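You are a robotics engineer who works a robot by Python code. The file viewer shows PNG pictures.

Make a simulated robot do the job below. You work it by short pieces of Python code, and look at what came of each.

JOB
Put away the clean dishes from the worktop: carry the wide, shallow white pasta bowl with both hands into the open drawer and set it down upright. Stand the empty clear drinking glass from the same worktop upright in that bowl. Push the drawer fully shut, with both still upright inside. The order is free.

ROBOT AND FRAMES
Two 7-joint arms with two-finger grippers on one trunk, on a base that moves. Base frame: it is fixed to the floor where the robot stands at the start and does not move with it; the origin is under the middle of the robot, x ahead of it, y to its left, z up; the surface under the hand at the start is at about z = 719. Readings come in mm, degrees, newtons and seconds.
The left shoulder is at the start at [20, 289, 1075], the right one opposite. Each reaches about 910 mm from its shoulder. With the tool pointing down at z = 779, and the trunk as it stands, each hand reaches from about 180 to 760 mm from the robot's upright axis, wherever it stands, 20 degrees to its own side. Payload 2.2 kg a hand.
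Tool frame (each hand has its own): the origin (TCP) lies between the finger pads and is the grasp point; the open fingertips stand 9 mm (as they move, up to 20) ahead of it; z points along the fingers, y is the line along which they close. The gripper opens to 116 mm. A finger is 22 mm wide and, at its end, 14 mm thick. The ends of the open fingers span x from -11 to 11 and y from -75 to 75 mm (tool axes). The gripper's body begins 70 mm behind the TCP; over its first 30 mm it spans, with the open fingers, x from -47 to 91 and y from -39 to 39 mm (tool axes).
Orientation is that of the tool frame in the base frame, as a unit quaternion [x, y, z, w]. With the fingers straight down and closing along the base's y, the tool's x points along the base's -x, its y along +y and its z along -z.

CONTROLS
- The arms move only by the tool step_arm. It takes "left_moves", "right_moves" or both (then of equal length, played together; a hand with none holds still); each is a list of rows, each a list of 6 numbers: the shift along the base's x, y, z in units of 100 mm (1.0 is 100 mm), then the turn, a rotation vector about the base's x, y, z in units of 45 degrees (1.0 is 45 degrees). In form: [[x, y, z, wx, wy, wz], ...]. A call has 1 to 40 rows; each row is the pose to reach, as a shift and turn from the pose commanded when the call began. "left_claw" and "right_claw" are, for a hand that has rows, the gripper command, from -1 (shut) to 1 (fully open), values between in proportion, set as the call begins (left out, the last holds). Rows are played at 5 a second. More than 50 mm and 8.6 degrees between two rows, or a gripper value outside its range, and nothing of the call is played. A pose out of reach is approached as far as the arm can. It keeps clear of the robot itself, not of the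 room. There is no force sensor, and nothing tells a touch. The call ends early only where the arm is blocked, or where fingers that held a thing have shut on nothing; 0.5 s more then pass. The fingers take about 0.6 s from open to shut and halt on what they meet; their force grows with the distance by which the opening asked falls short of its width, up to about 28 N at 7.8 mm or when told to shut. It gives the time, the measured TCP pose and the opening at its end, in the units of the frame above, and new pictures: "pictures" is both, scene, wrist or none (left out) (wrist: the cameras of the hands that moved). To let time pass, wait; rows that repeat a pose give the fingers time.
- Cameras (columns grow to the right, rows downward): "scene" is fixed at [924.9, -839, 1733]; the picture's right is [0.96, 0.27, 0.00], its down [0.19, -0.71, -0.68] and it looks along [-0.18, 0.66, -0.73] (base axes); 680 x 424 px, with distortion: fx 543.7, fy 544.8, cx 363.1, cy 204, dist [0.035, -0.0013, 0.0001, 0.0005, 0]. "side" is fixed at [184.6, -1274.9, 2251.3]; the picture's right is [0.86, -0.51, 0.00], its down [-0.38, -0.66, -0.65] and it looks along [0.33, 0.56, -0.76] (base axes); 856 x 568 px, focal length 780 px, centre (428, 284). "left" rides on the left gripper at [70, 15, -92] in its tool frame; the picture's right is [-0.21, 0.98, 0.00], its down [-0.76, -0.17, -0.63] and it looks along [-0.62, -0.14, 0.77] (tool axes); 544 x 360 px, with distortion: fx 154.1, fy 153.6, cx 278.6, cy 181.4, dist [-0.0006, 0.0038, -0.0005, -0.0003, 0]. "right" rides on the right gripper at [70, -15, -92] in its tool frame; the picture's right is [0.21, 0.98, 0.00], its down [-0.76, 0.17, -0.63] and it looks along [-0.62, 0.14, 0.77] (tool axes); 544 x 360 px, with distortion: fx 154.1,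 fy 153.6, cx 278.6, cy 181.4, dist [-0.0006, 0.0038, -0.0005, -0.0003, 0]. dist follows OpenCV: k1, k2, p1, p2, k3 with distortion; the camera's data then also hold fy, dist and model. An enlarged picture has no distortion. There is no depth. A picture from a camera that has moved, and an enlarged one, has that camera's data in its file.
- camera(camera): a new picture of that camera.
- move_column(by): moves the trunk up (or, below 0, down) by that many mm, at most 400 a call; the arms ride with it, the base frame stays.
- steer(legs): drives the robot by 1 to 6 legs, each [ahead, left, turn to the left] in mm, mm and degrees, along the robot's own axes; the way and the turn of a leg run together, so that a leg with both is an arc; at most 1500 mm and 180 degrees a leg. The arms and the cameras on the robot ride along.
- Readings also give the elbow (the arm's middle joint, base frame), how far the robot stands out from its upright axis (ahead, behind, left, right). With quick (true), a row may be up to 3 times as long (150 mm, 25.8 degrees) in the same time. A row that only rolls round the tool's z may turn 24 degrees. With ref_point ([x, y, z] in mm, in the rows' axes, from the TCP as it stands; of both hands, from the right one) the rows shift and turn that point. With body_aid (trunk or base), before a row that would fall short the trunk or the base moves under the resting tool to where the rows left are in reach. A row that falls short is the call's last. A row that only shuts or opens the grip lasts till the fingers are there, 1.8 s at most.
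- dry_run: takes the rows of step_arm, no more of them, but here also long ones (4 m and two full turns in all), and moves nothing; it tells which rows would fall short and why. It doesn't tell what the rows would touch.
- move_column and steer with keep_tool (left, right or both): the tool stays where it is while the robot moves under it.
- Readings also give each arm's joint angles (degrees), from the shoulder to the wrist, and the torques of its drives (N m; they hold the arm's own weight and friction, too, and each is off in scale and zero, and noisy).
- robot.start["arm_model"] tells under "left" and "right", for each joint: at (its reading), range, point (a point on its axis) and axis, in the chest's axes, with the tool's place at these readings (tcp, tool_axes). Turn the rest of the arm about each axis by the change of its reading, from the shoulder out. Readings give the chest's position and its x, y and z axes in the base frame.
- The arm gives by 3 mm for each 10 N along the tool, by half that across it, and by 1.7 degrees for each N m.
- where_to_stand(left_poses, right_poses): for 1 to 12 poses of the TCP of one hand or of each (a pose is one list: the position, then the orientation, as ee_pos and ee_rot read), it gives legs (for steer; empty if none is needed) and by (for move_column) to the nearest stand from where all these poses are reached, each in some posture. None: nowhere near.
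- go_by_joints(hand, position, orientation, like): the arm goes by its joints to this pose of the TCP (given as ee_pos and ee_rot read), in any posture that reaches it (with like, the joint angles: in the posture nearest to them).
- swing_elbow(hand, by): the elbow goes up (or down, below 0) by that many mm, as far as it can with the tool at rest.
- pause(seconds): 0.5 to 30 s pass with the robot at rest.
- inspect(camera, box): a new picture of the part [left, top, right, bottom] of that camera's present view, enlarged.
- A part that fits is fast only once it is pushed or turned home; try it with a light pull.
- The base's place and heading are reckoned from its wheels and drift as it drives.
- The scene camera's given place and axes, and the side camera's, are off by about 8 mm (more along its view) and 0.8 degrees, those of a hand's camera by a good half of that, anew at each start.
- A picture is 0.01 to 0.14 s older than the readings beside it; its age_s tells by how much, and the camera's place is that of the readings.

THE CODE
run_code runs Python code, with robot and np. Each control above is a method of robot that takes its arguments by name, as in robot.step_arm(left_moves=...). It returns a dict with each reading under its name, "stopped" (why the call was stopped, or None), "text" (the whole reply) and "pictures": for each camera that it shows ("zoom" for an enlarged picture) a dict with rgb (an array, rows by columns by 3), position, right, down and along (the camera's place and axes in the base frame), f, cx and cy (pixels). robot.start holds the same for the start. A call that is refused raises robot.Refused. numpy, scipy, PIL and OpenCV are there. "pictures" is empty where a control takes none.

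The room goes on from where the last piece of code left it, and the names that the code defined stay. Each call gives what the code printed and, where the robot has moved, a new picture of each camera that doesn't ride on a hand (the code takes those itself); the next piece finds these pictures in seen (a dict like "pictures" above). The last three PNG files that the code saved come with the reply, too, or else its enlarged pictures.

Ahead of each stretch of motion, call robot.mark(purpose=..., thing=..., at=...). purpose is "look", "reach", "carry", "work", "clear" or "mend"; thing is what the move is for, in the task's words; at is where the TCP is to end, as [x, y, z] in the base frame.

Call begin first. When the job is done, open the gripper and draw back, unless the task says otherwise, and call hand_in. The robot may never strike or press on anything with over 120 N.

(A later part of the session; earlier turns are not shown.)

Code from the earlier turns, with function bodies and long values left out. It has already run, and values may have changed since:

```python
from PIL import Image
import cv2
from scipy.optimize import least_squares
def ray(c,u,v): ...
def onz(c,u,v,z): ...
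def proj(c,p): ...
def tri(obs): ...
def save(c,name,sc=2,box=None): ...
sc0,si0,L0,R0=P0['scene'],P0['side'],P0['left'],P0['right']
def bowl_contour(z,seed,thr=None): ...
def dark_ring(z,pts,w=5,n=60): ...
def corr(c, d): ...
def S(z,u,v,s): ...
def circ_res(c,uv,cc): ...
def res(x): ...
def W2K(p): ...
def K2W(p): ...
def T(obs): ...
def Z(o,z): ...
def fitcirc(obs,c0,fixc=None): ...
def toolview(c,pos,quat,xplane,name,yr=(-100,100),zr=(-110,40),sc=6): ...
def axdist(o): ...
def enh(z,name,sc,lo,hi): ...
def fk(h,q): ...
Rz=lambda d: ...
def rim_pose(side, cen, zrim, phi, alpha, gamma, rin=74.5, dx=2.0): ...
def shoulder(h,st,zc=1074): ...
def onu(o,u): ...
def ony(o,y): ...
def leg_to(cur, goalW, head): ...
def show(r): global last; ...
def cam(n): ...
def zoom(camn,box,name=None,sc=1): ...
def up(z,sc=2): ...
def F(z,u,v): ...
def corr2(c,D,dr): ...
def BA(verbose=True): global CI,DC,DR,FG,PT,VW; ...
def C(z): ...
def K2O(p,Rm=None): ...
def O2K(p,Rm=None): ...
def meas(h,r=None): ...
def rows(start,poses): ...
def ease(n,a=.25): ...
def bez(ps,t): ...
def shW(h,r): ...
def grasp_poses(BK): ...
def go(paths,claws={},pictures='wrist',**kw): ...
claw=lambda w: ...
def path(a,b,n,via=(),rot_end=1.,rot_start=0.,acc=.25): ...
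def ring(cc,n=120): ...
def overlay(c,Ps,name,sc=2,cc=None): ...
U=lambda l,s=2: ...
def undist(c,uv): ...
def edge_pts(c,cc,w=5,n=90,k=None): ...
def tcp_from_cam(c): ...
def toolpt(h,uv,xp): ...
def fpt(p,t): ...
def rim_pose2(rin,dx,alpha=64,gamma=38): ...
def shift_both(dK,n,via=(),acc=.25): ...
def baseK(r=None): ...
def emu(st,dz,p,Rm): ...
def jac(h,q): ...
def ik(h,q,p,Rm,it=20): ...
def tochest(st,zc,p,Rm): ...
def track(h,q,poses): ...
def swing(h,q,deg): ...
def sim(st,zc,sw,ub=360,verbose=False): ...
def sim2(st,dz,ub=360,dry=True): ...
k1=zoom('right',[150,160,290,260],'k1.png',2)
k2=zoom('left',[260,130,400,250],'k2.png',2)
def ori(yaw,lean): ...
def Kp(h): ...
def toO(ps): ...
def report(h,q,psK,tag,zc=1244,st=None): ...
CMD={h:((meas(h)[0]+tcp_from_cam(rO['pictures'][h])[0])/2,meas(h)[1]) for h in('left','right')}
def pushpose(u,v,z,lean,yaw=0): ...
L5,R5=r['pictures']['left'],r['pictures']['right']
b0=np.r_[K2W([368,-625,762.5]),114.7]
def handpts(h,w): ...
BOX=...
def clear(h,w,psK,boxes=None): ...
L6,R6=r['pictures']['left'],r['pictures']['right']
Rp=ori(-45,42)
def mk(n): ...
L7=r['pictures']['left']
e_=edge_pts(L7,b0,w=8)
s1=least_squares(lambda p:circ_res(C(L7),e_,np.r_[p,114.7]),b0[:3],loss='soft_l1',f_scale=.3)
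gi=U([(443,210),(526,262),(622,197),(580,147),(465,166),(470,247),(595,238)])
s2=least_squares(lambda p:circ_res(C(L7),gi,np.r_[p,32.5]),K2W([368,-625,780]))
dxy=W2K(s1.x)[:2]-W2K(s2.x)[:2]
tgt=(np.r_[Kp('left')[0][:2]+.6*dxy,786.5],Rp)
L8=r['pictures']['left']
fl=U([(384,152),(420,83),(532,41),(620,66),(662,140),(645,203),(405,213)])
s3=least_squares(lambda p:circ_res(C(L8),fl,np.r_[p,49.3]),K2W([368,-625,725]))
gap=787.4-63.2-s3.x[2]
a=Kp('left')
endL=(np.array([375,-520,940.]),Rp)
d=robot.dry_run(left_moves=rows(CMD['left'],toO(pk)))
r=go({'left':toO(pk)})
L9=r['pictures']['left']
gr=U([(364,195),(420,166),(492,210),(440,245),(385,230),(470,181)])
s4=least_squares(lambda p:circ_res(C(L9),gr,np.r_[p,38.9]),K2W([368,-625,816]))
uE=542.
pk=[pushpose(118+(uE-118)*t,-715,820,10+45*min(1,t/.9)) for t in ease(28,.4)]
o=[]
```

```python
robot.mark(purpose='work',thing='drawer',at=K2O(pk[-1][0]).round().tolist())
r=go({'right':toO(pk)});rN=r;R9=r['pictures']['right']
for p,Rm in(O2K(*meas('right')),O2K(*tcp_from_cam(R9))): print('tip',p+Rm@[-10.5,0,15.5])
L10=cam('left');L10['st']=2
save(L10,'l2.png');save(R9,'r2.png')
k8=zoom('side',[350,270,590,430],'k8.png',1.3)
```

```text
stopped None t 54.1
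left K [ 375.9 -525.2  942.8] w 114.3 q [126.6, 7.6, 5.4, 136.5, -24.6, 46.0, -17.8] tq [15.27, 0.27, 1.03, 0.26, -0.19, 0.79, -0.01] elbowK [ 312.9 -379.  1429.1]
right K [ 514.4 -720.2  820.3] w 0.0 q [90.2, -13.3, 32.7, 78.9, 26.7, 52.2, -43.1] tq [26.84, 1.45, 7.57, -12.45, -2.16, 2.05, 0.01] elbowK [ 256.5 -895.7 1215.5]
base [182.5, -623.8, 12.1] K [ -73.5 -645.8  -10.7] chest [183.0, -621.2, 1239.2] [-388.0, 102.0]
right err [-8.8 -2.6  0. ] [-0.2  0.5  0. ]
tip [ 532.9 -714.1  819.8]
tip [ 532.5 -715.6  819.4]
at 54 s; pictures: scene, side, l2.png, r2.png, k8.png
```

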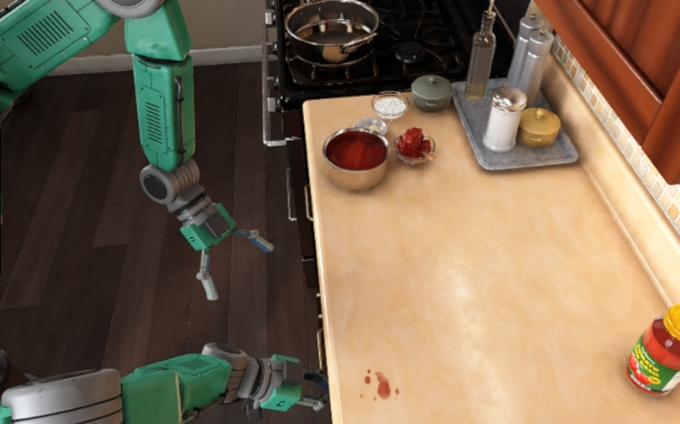

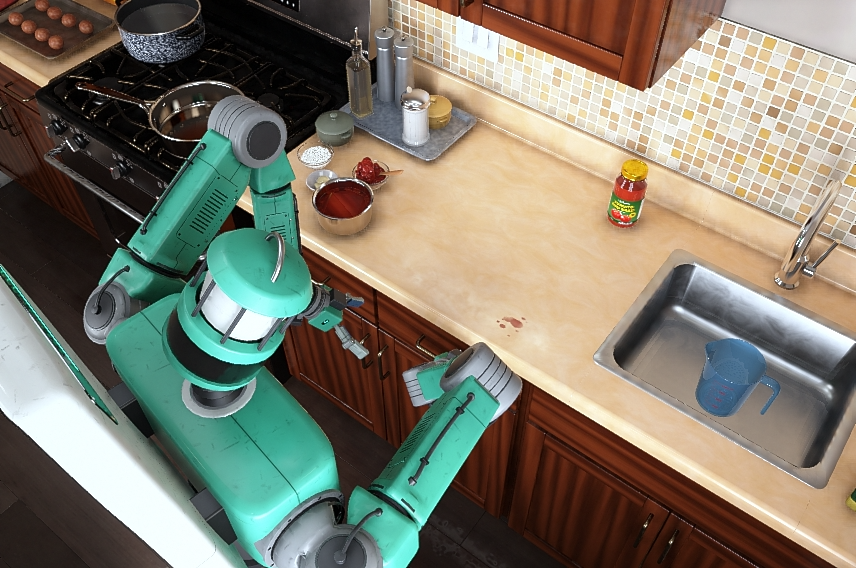

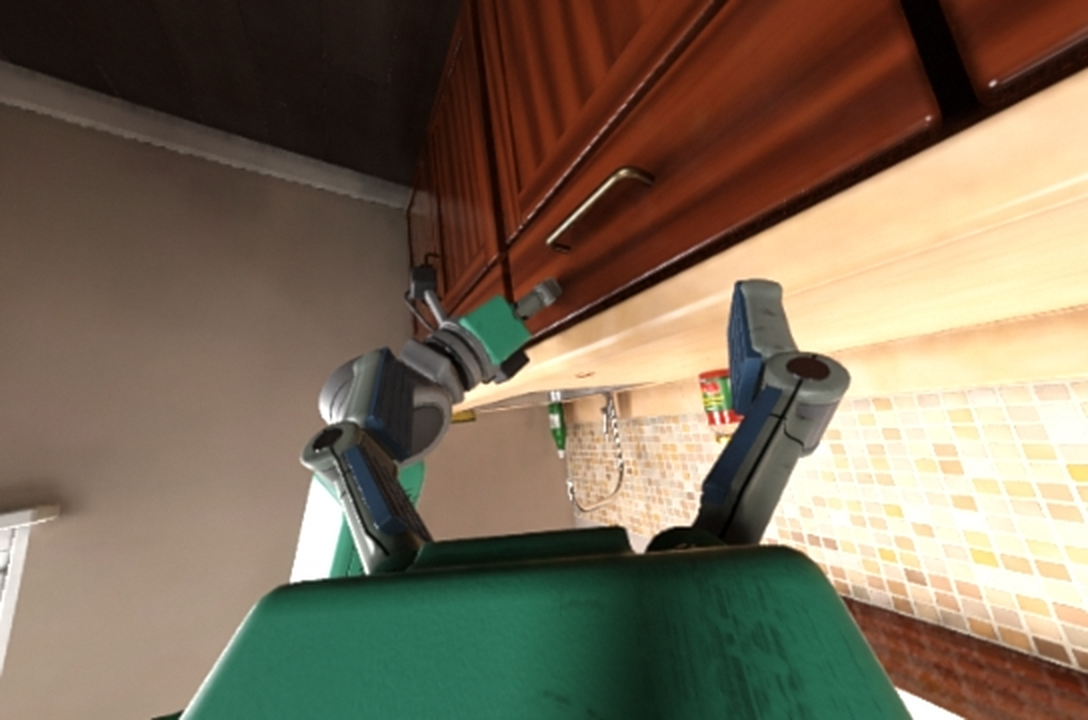

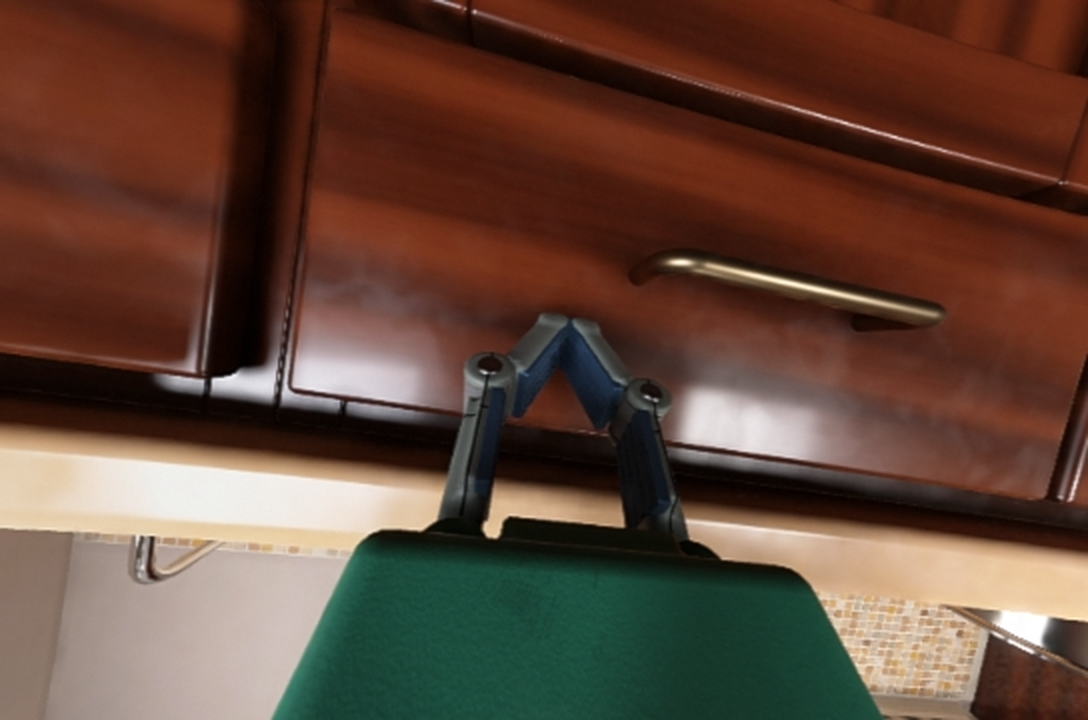

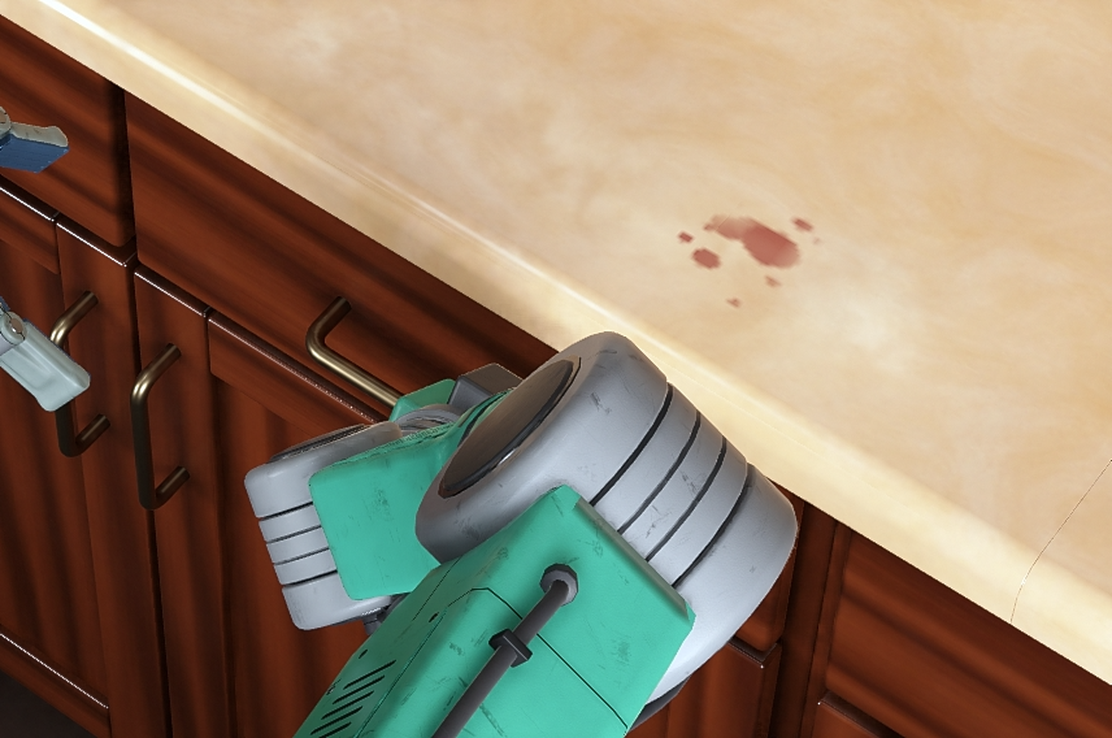

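```python
k9=zoom('left',[440,20,530,80],'k9.png',2);k9['st']=2
k10=zoom('right',[70,150,200,236],'k10.png',2);k10['st']=2
k11=zoom('scene',[270,170,350,390],'k11.png',1.8)
print('pushed',Z(S(L10,929,122,2),850.2),'neighbour',Z(S(L10,992,85,2),850.2))
print('R9 pushed',[Z(S(R9,*p,2),852) for p in[(293,390),(450,413),(700,450),(1040,499)]],'nb',[Z(S(R9,*p,2),852) for p in[(198,375),(0,346)]])
```

```text
pushed [ 543.3 -424.6  850.2] neighbour [ 541.4 -407.8  850.2]
R9 pushed [array([ 537.6, -825. ,  852. ]), array([ 536.6, -759.5,  852. ]), array([ 534. , -638.7,  852. ]), array([ 534.8, -430.1,  852. ])] nb [array([ 540.2, -862.7,  852. ]), array([ 543.4, -930.5,  852. ])]
at 54 s; pictures: k9.png, k10.png, k11.png
```

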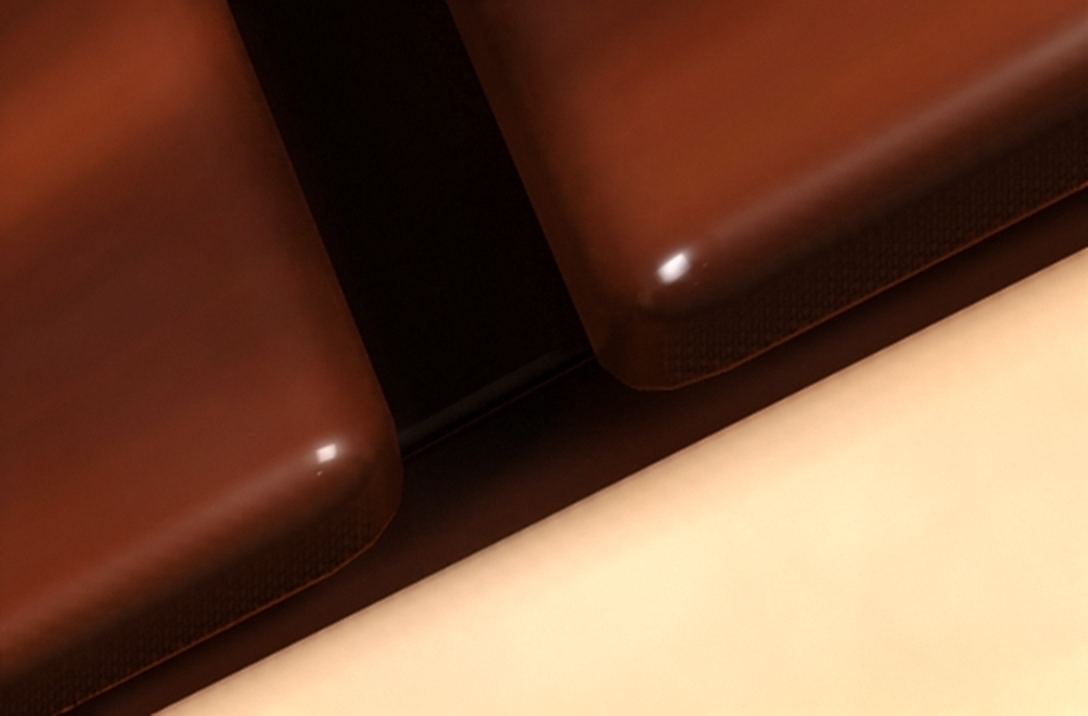

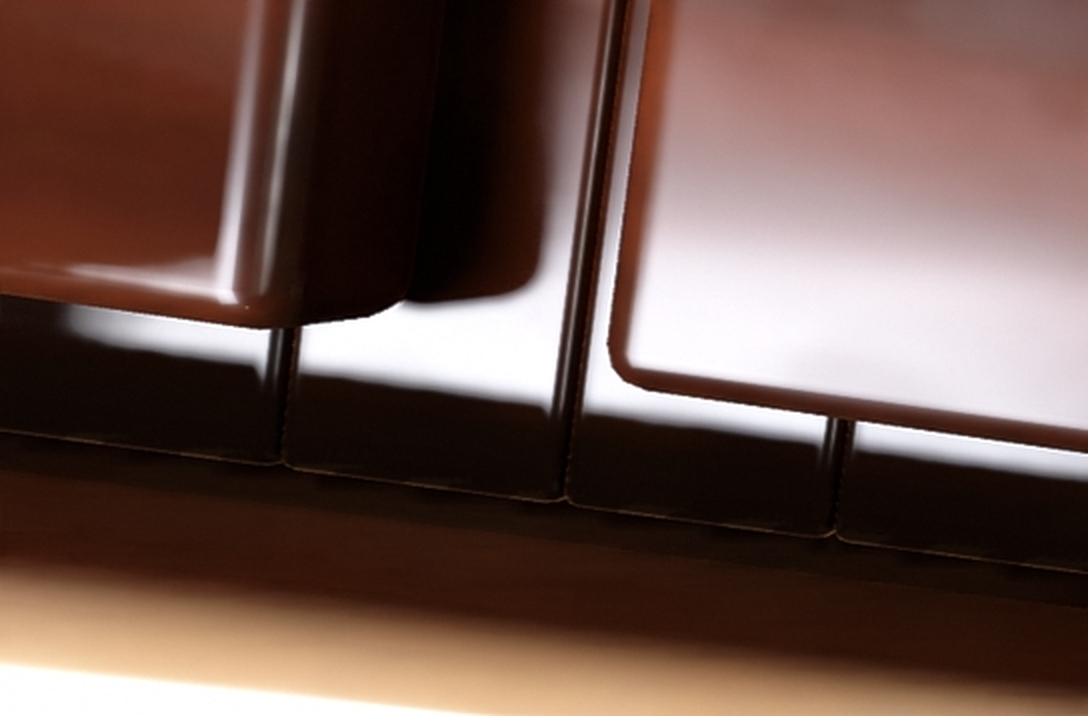

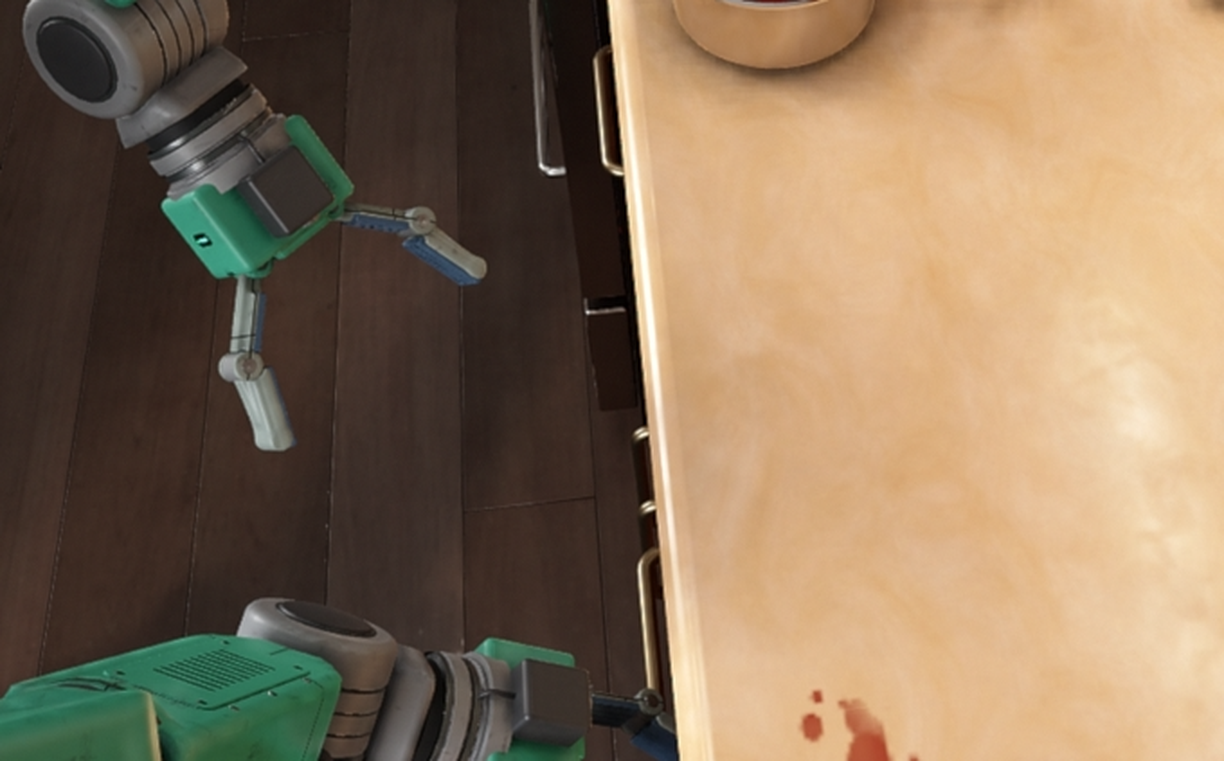

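```python
a=Kp('right');e=a[0]+[-150,-20,30]
robot.mark(purpose='clear',thing='drawer',at=K2O(e).round().tolist())
r=go({'right':toO([(a[0]+(e-a[0])*t,a[1]) for t in(.12,.34,.58,.8,.94,1)])},{'right':1})
k12=zoom('left',[440,20,530,80],'k9.png',2);k12['st']=2
save(r['pictures']['right'],'r2.png')
sN=cam('side');cN=cam('scene')
dif=lambda a,b:np.clip(np.abs(a['rgb'].astype(int)-b['rgb'].astype(int))*3,0,255).astype(np.uint8)
Image.fromarray(np.hstack([dif(sN,si0),cv2.resize(dif(cN,sc0),(911,568))])).save('diff.png')
```

```text
stopped None t 55.7
left K [ 377.9 -523.7  941.4] w 114.3 q [126.3, 7.5, 5.4, 136.5, -24.5, 46.2, -17.9] tq [16.16, 0.04, 0.73, 0.61, -0.23, 0.88, 0.0] elbowK [ 311.7 -376.4 1429.5]
right K [ 372.6 -738.6  852.8] w 114.3 q [96.5, -10.3, 34.3, 110.8, 22.1, 75.7, -31.8] tq [17.4, 0.94, 6.5, -0.25, -0.5, 1.34, 0.02] elbowK [ 258.3 -916.8 1257.4]
base [182.6, -623.7, 12.1] K [ -73.4 -645.7  -10.7] chest [185.3, -619.7, 1239.4] [-383.0, 107.0]
right err [-1.   0.6  2.5] [-0.1  0.1  0. ]
at 56 s; pictures: scene, side, k9.png, r2.png, diff.png
```

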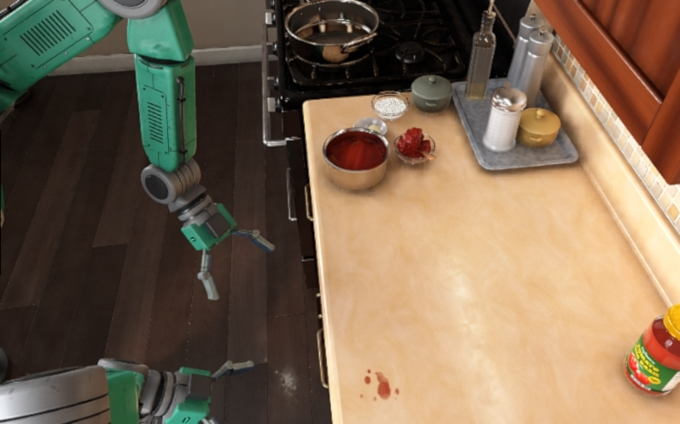

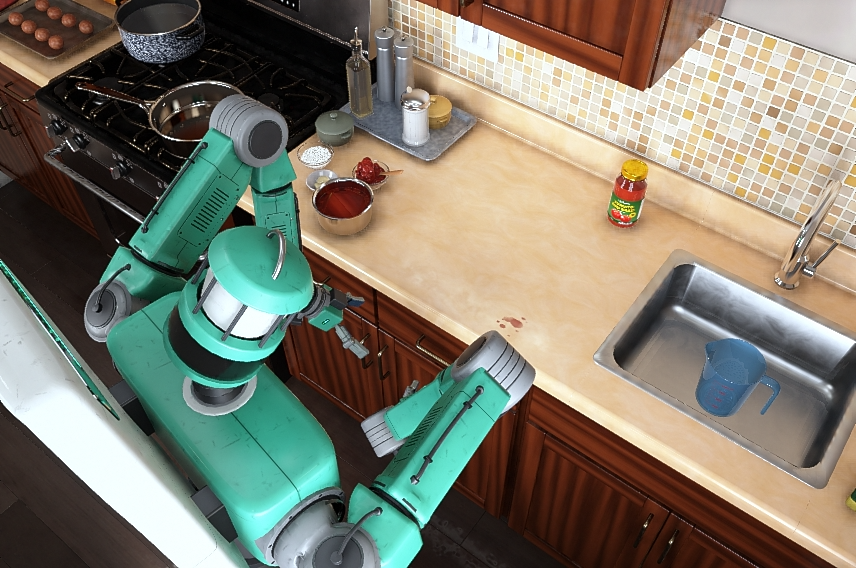

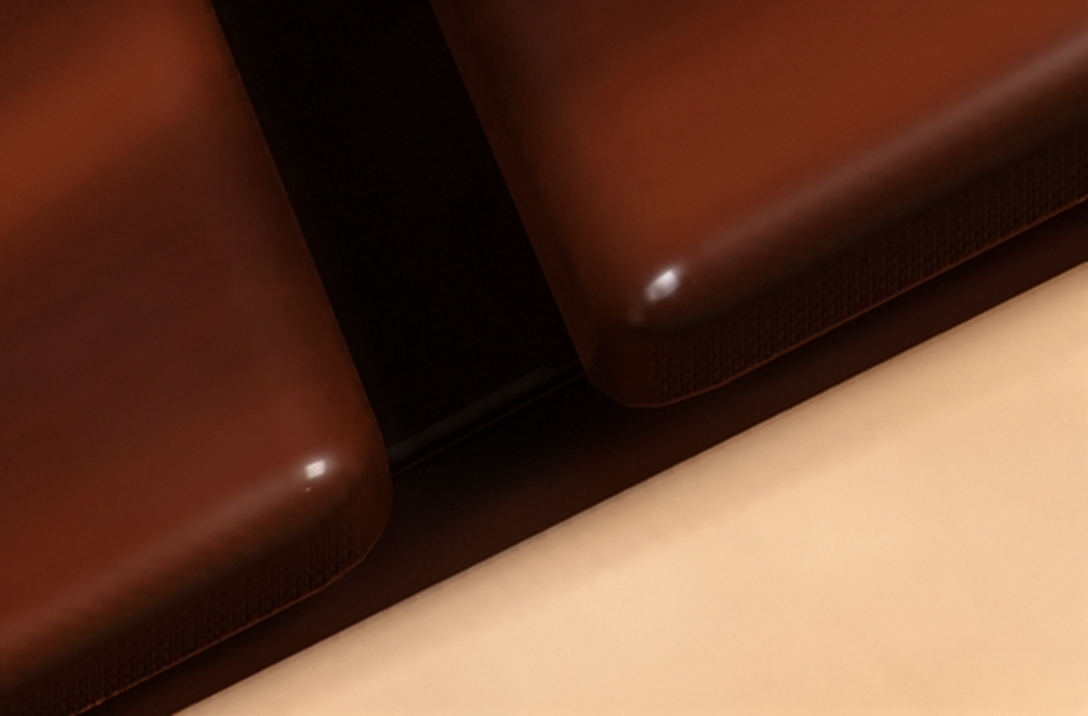

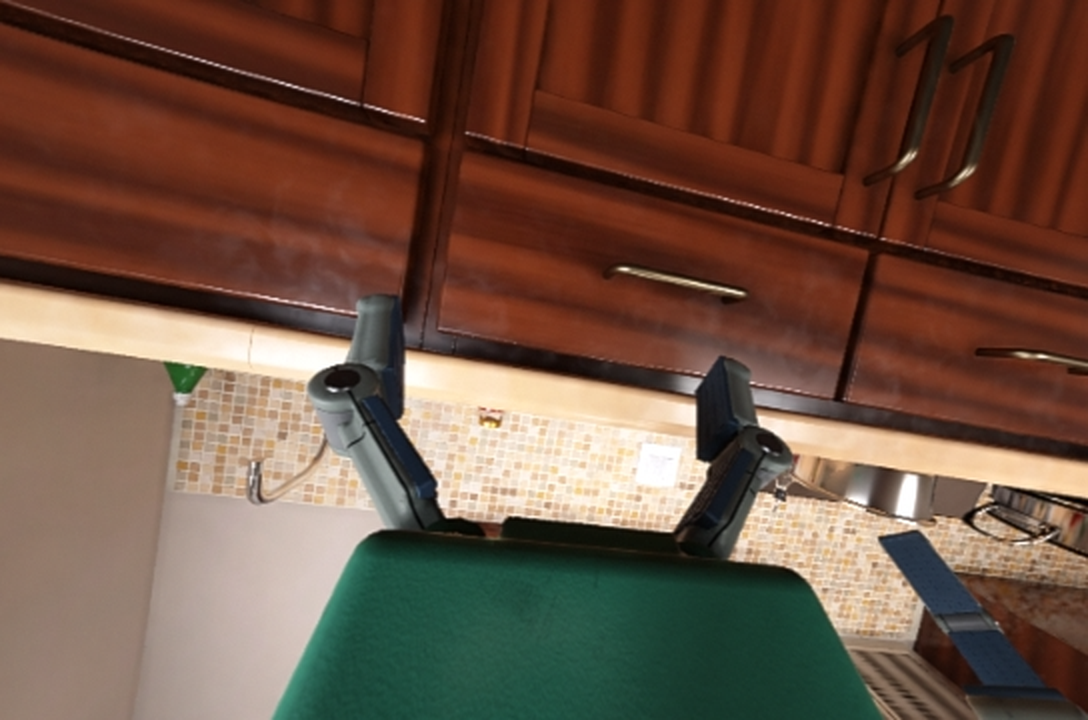

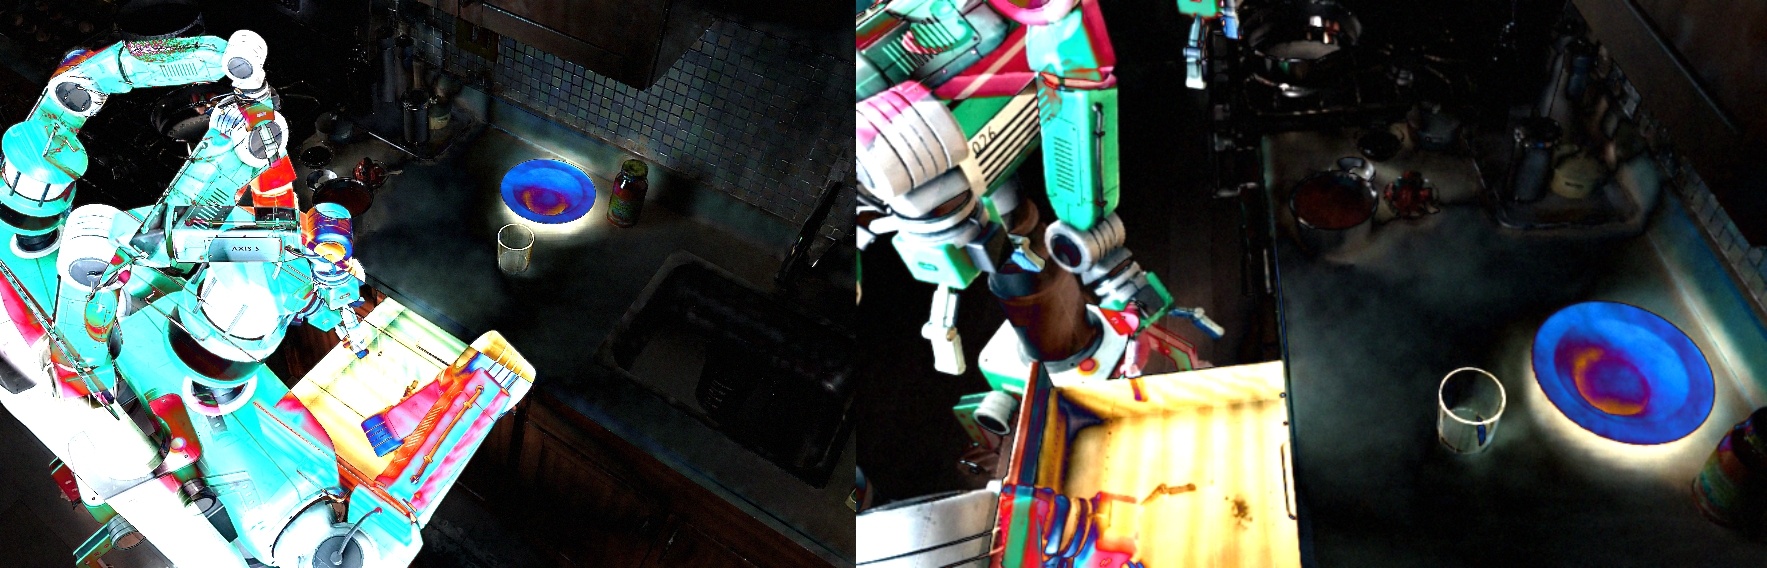

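Request:
hand_in()

```text
Handed in.
```

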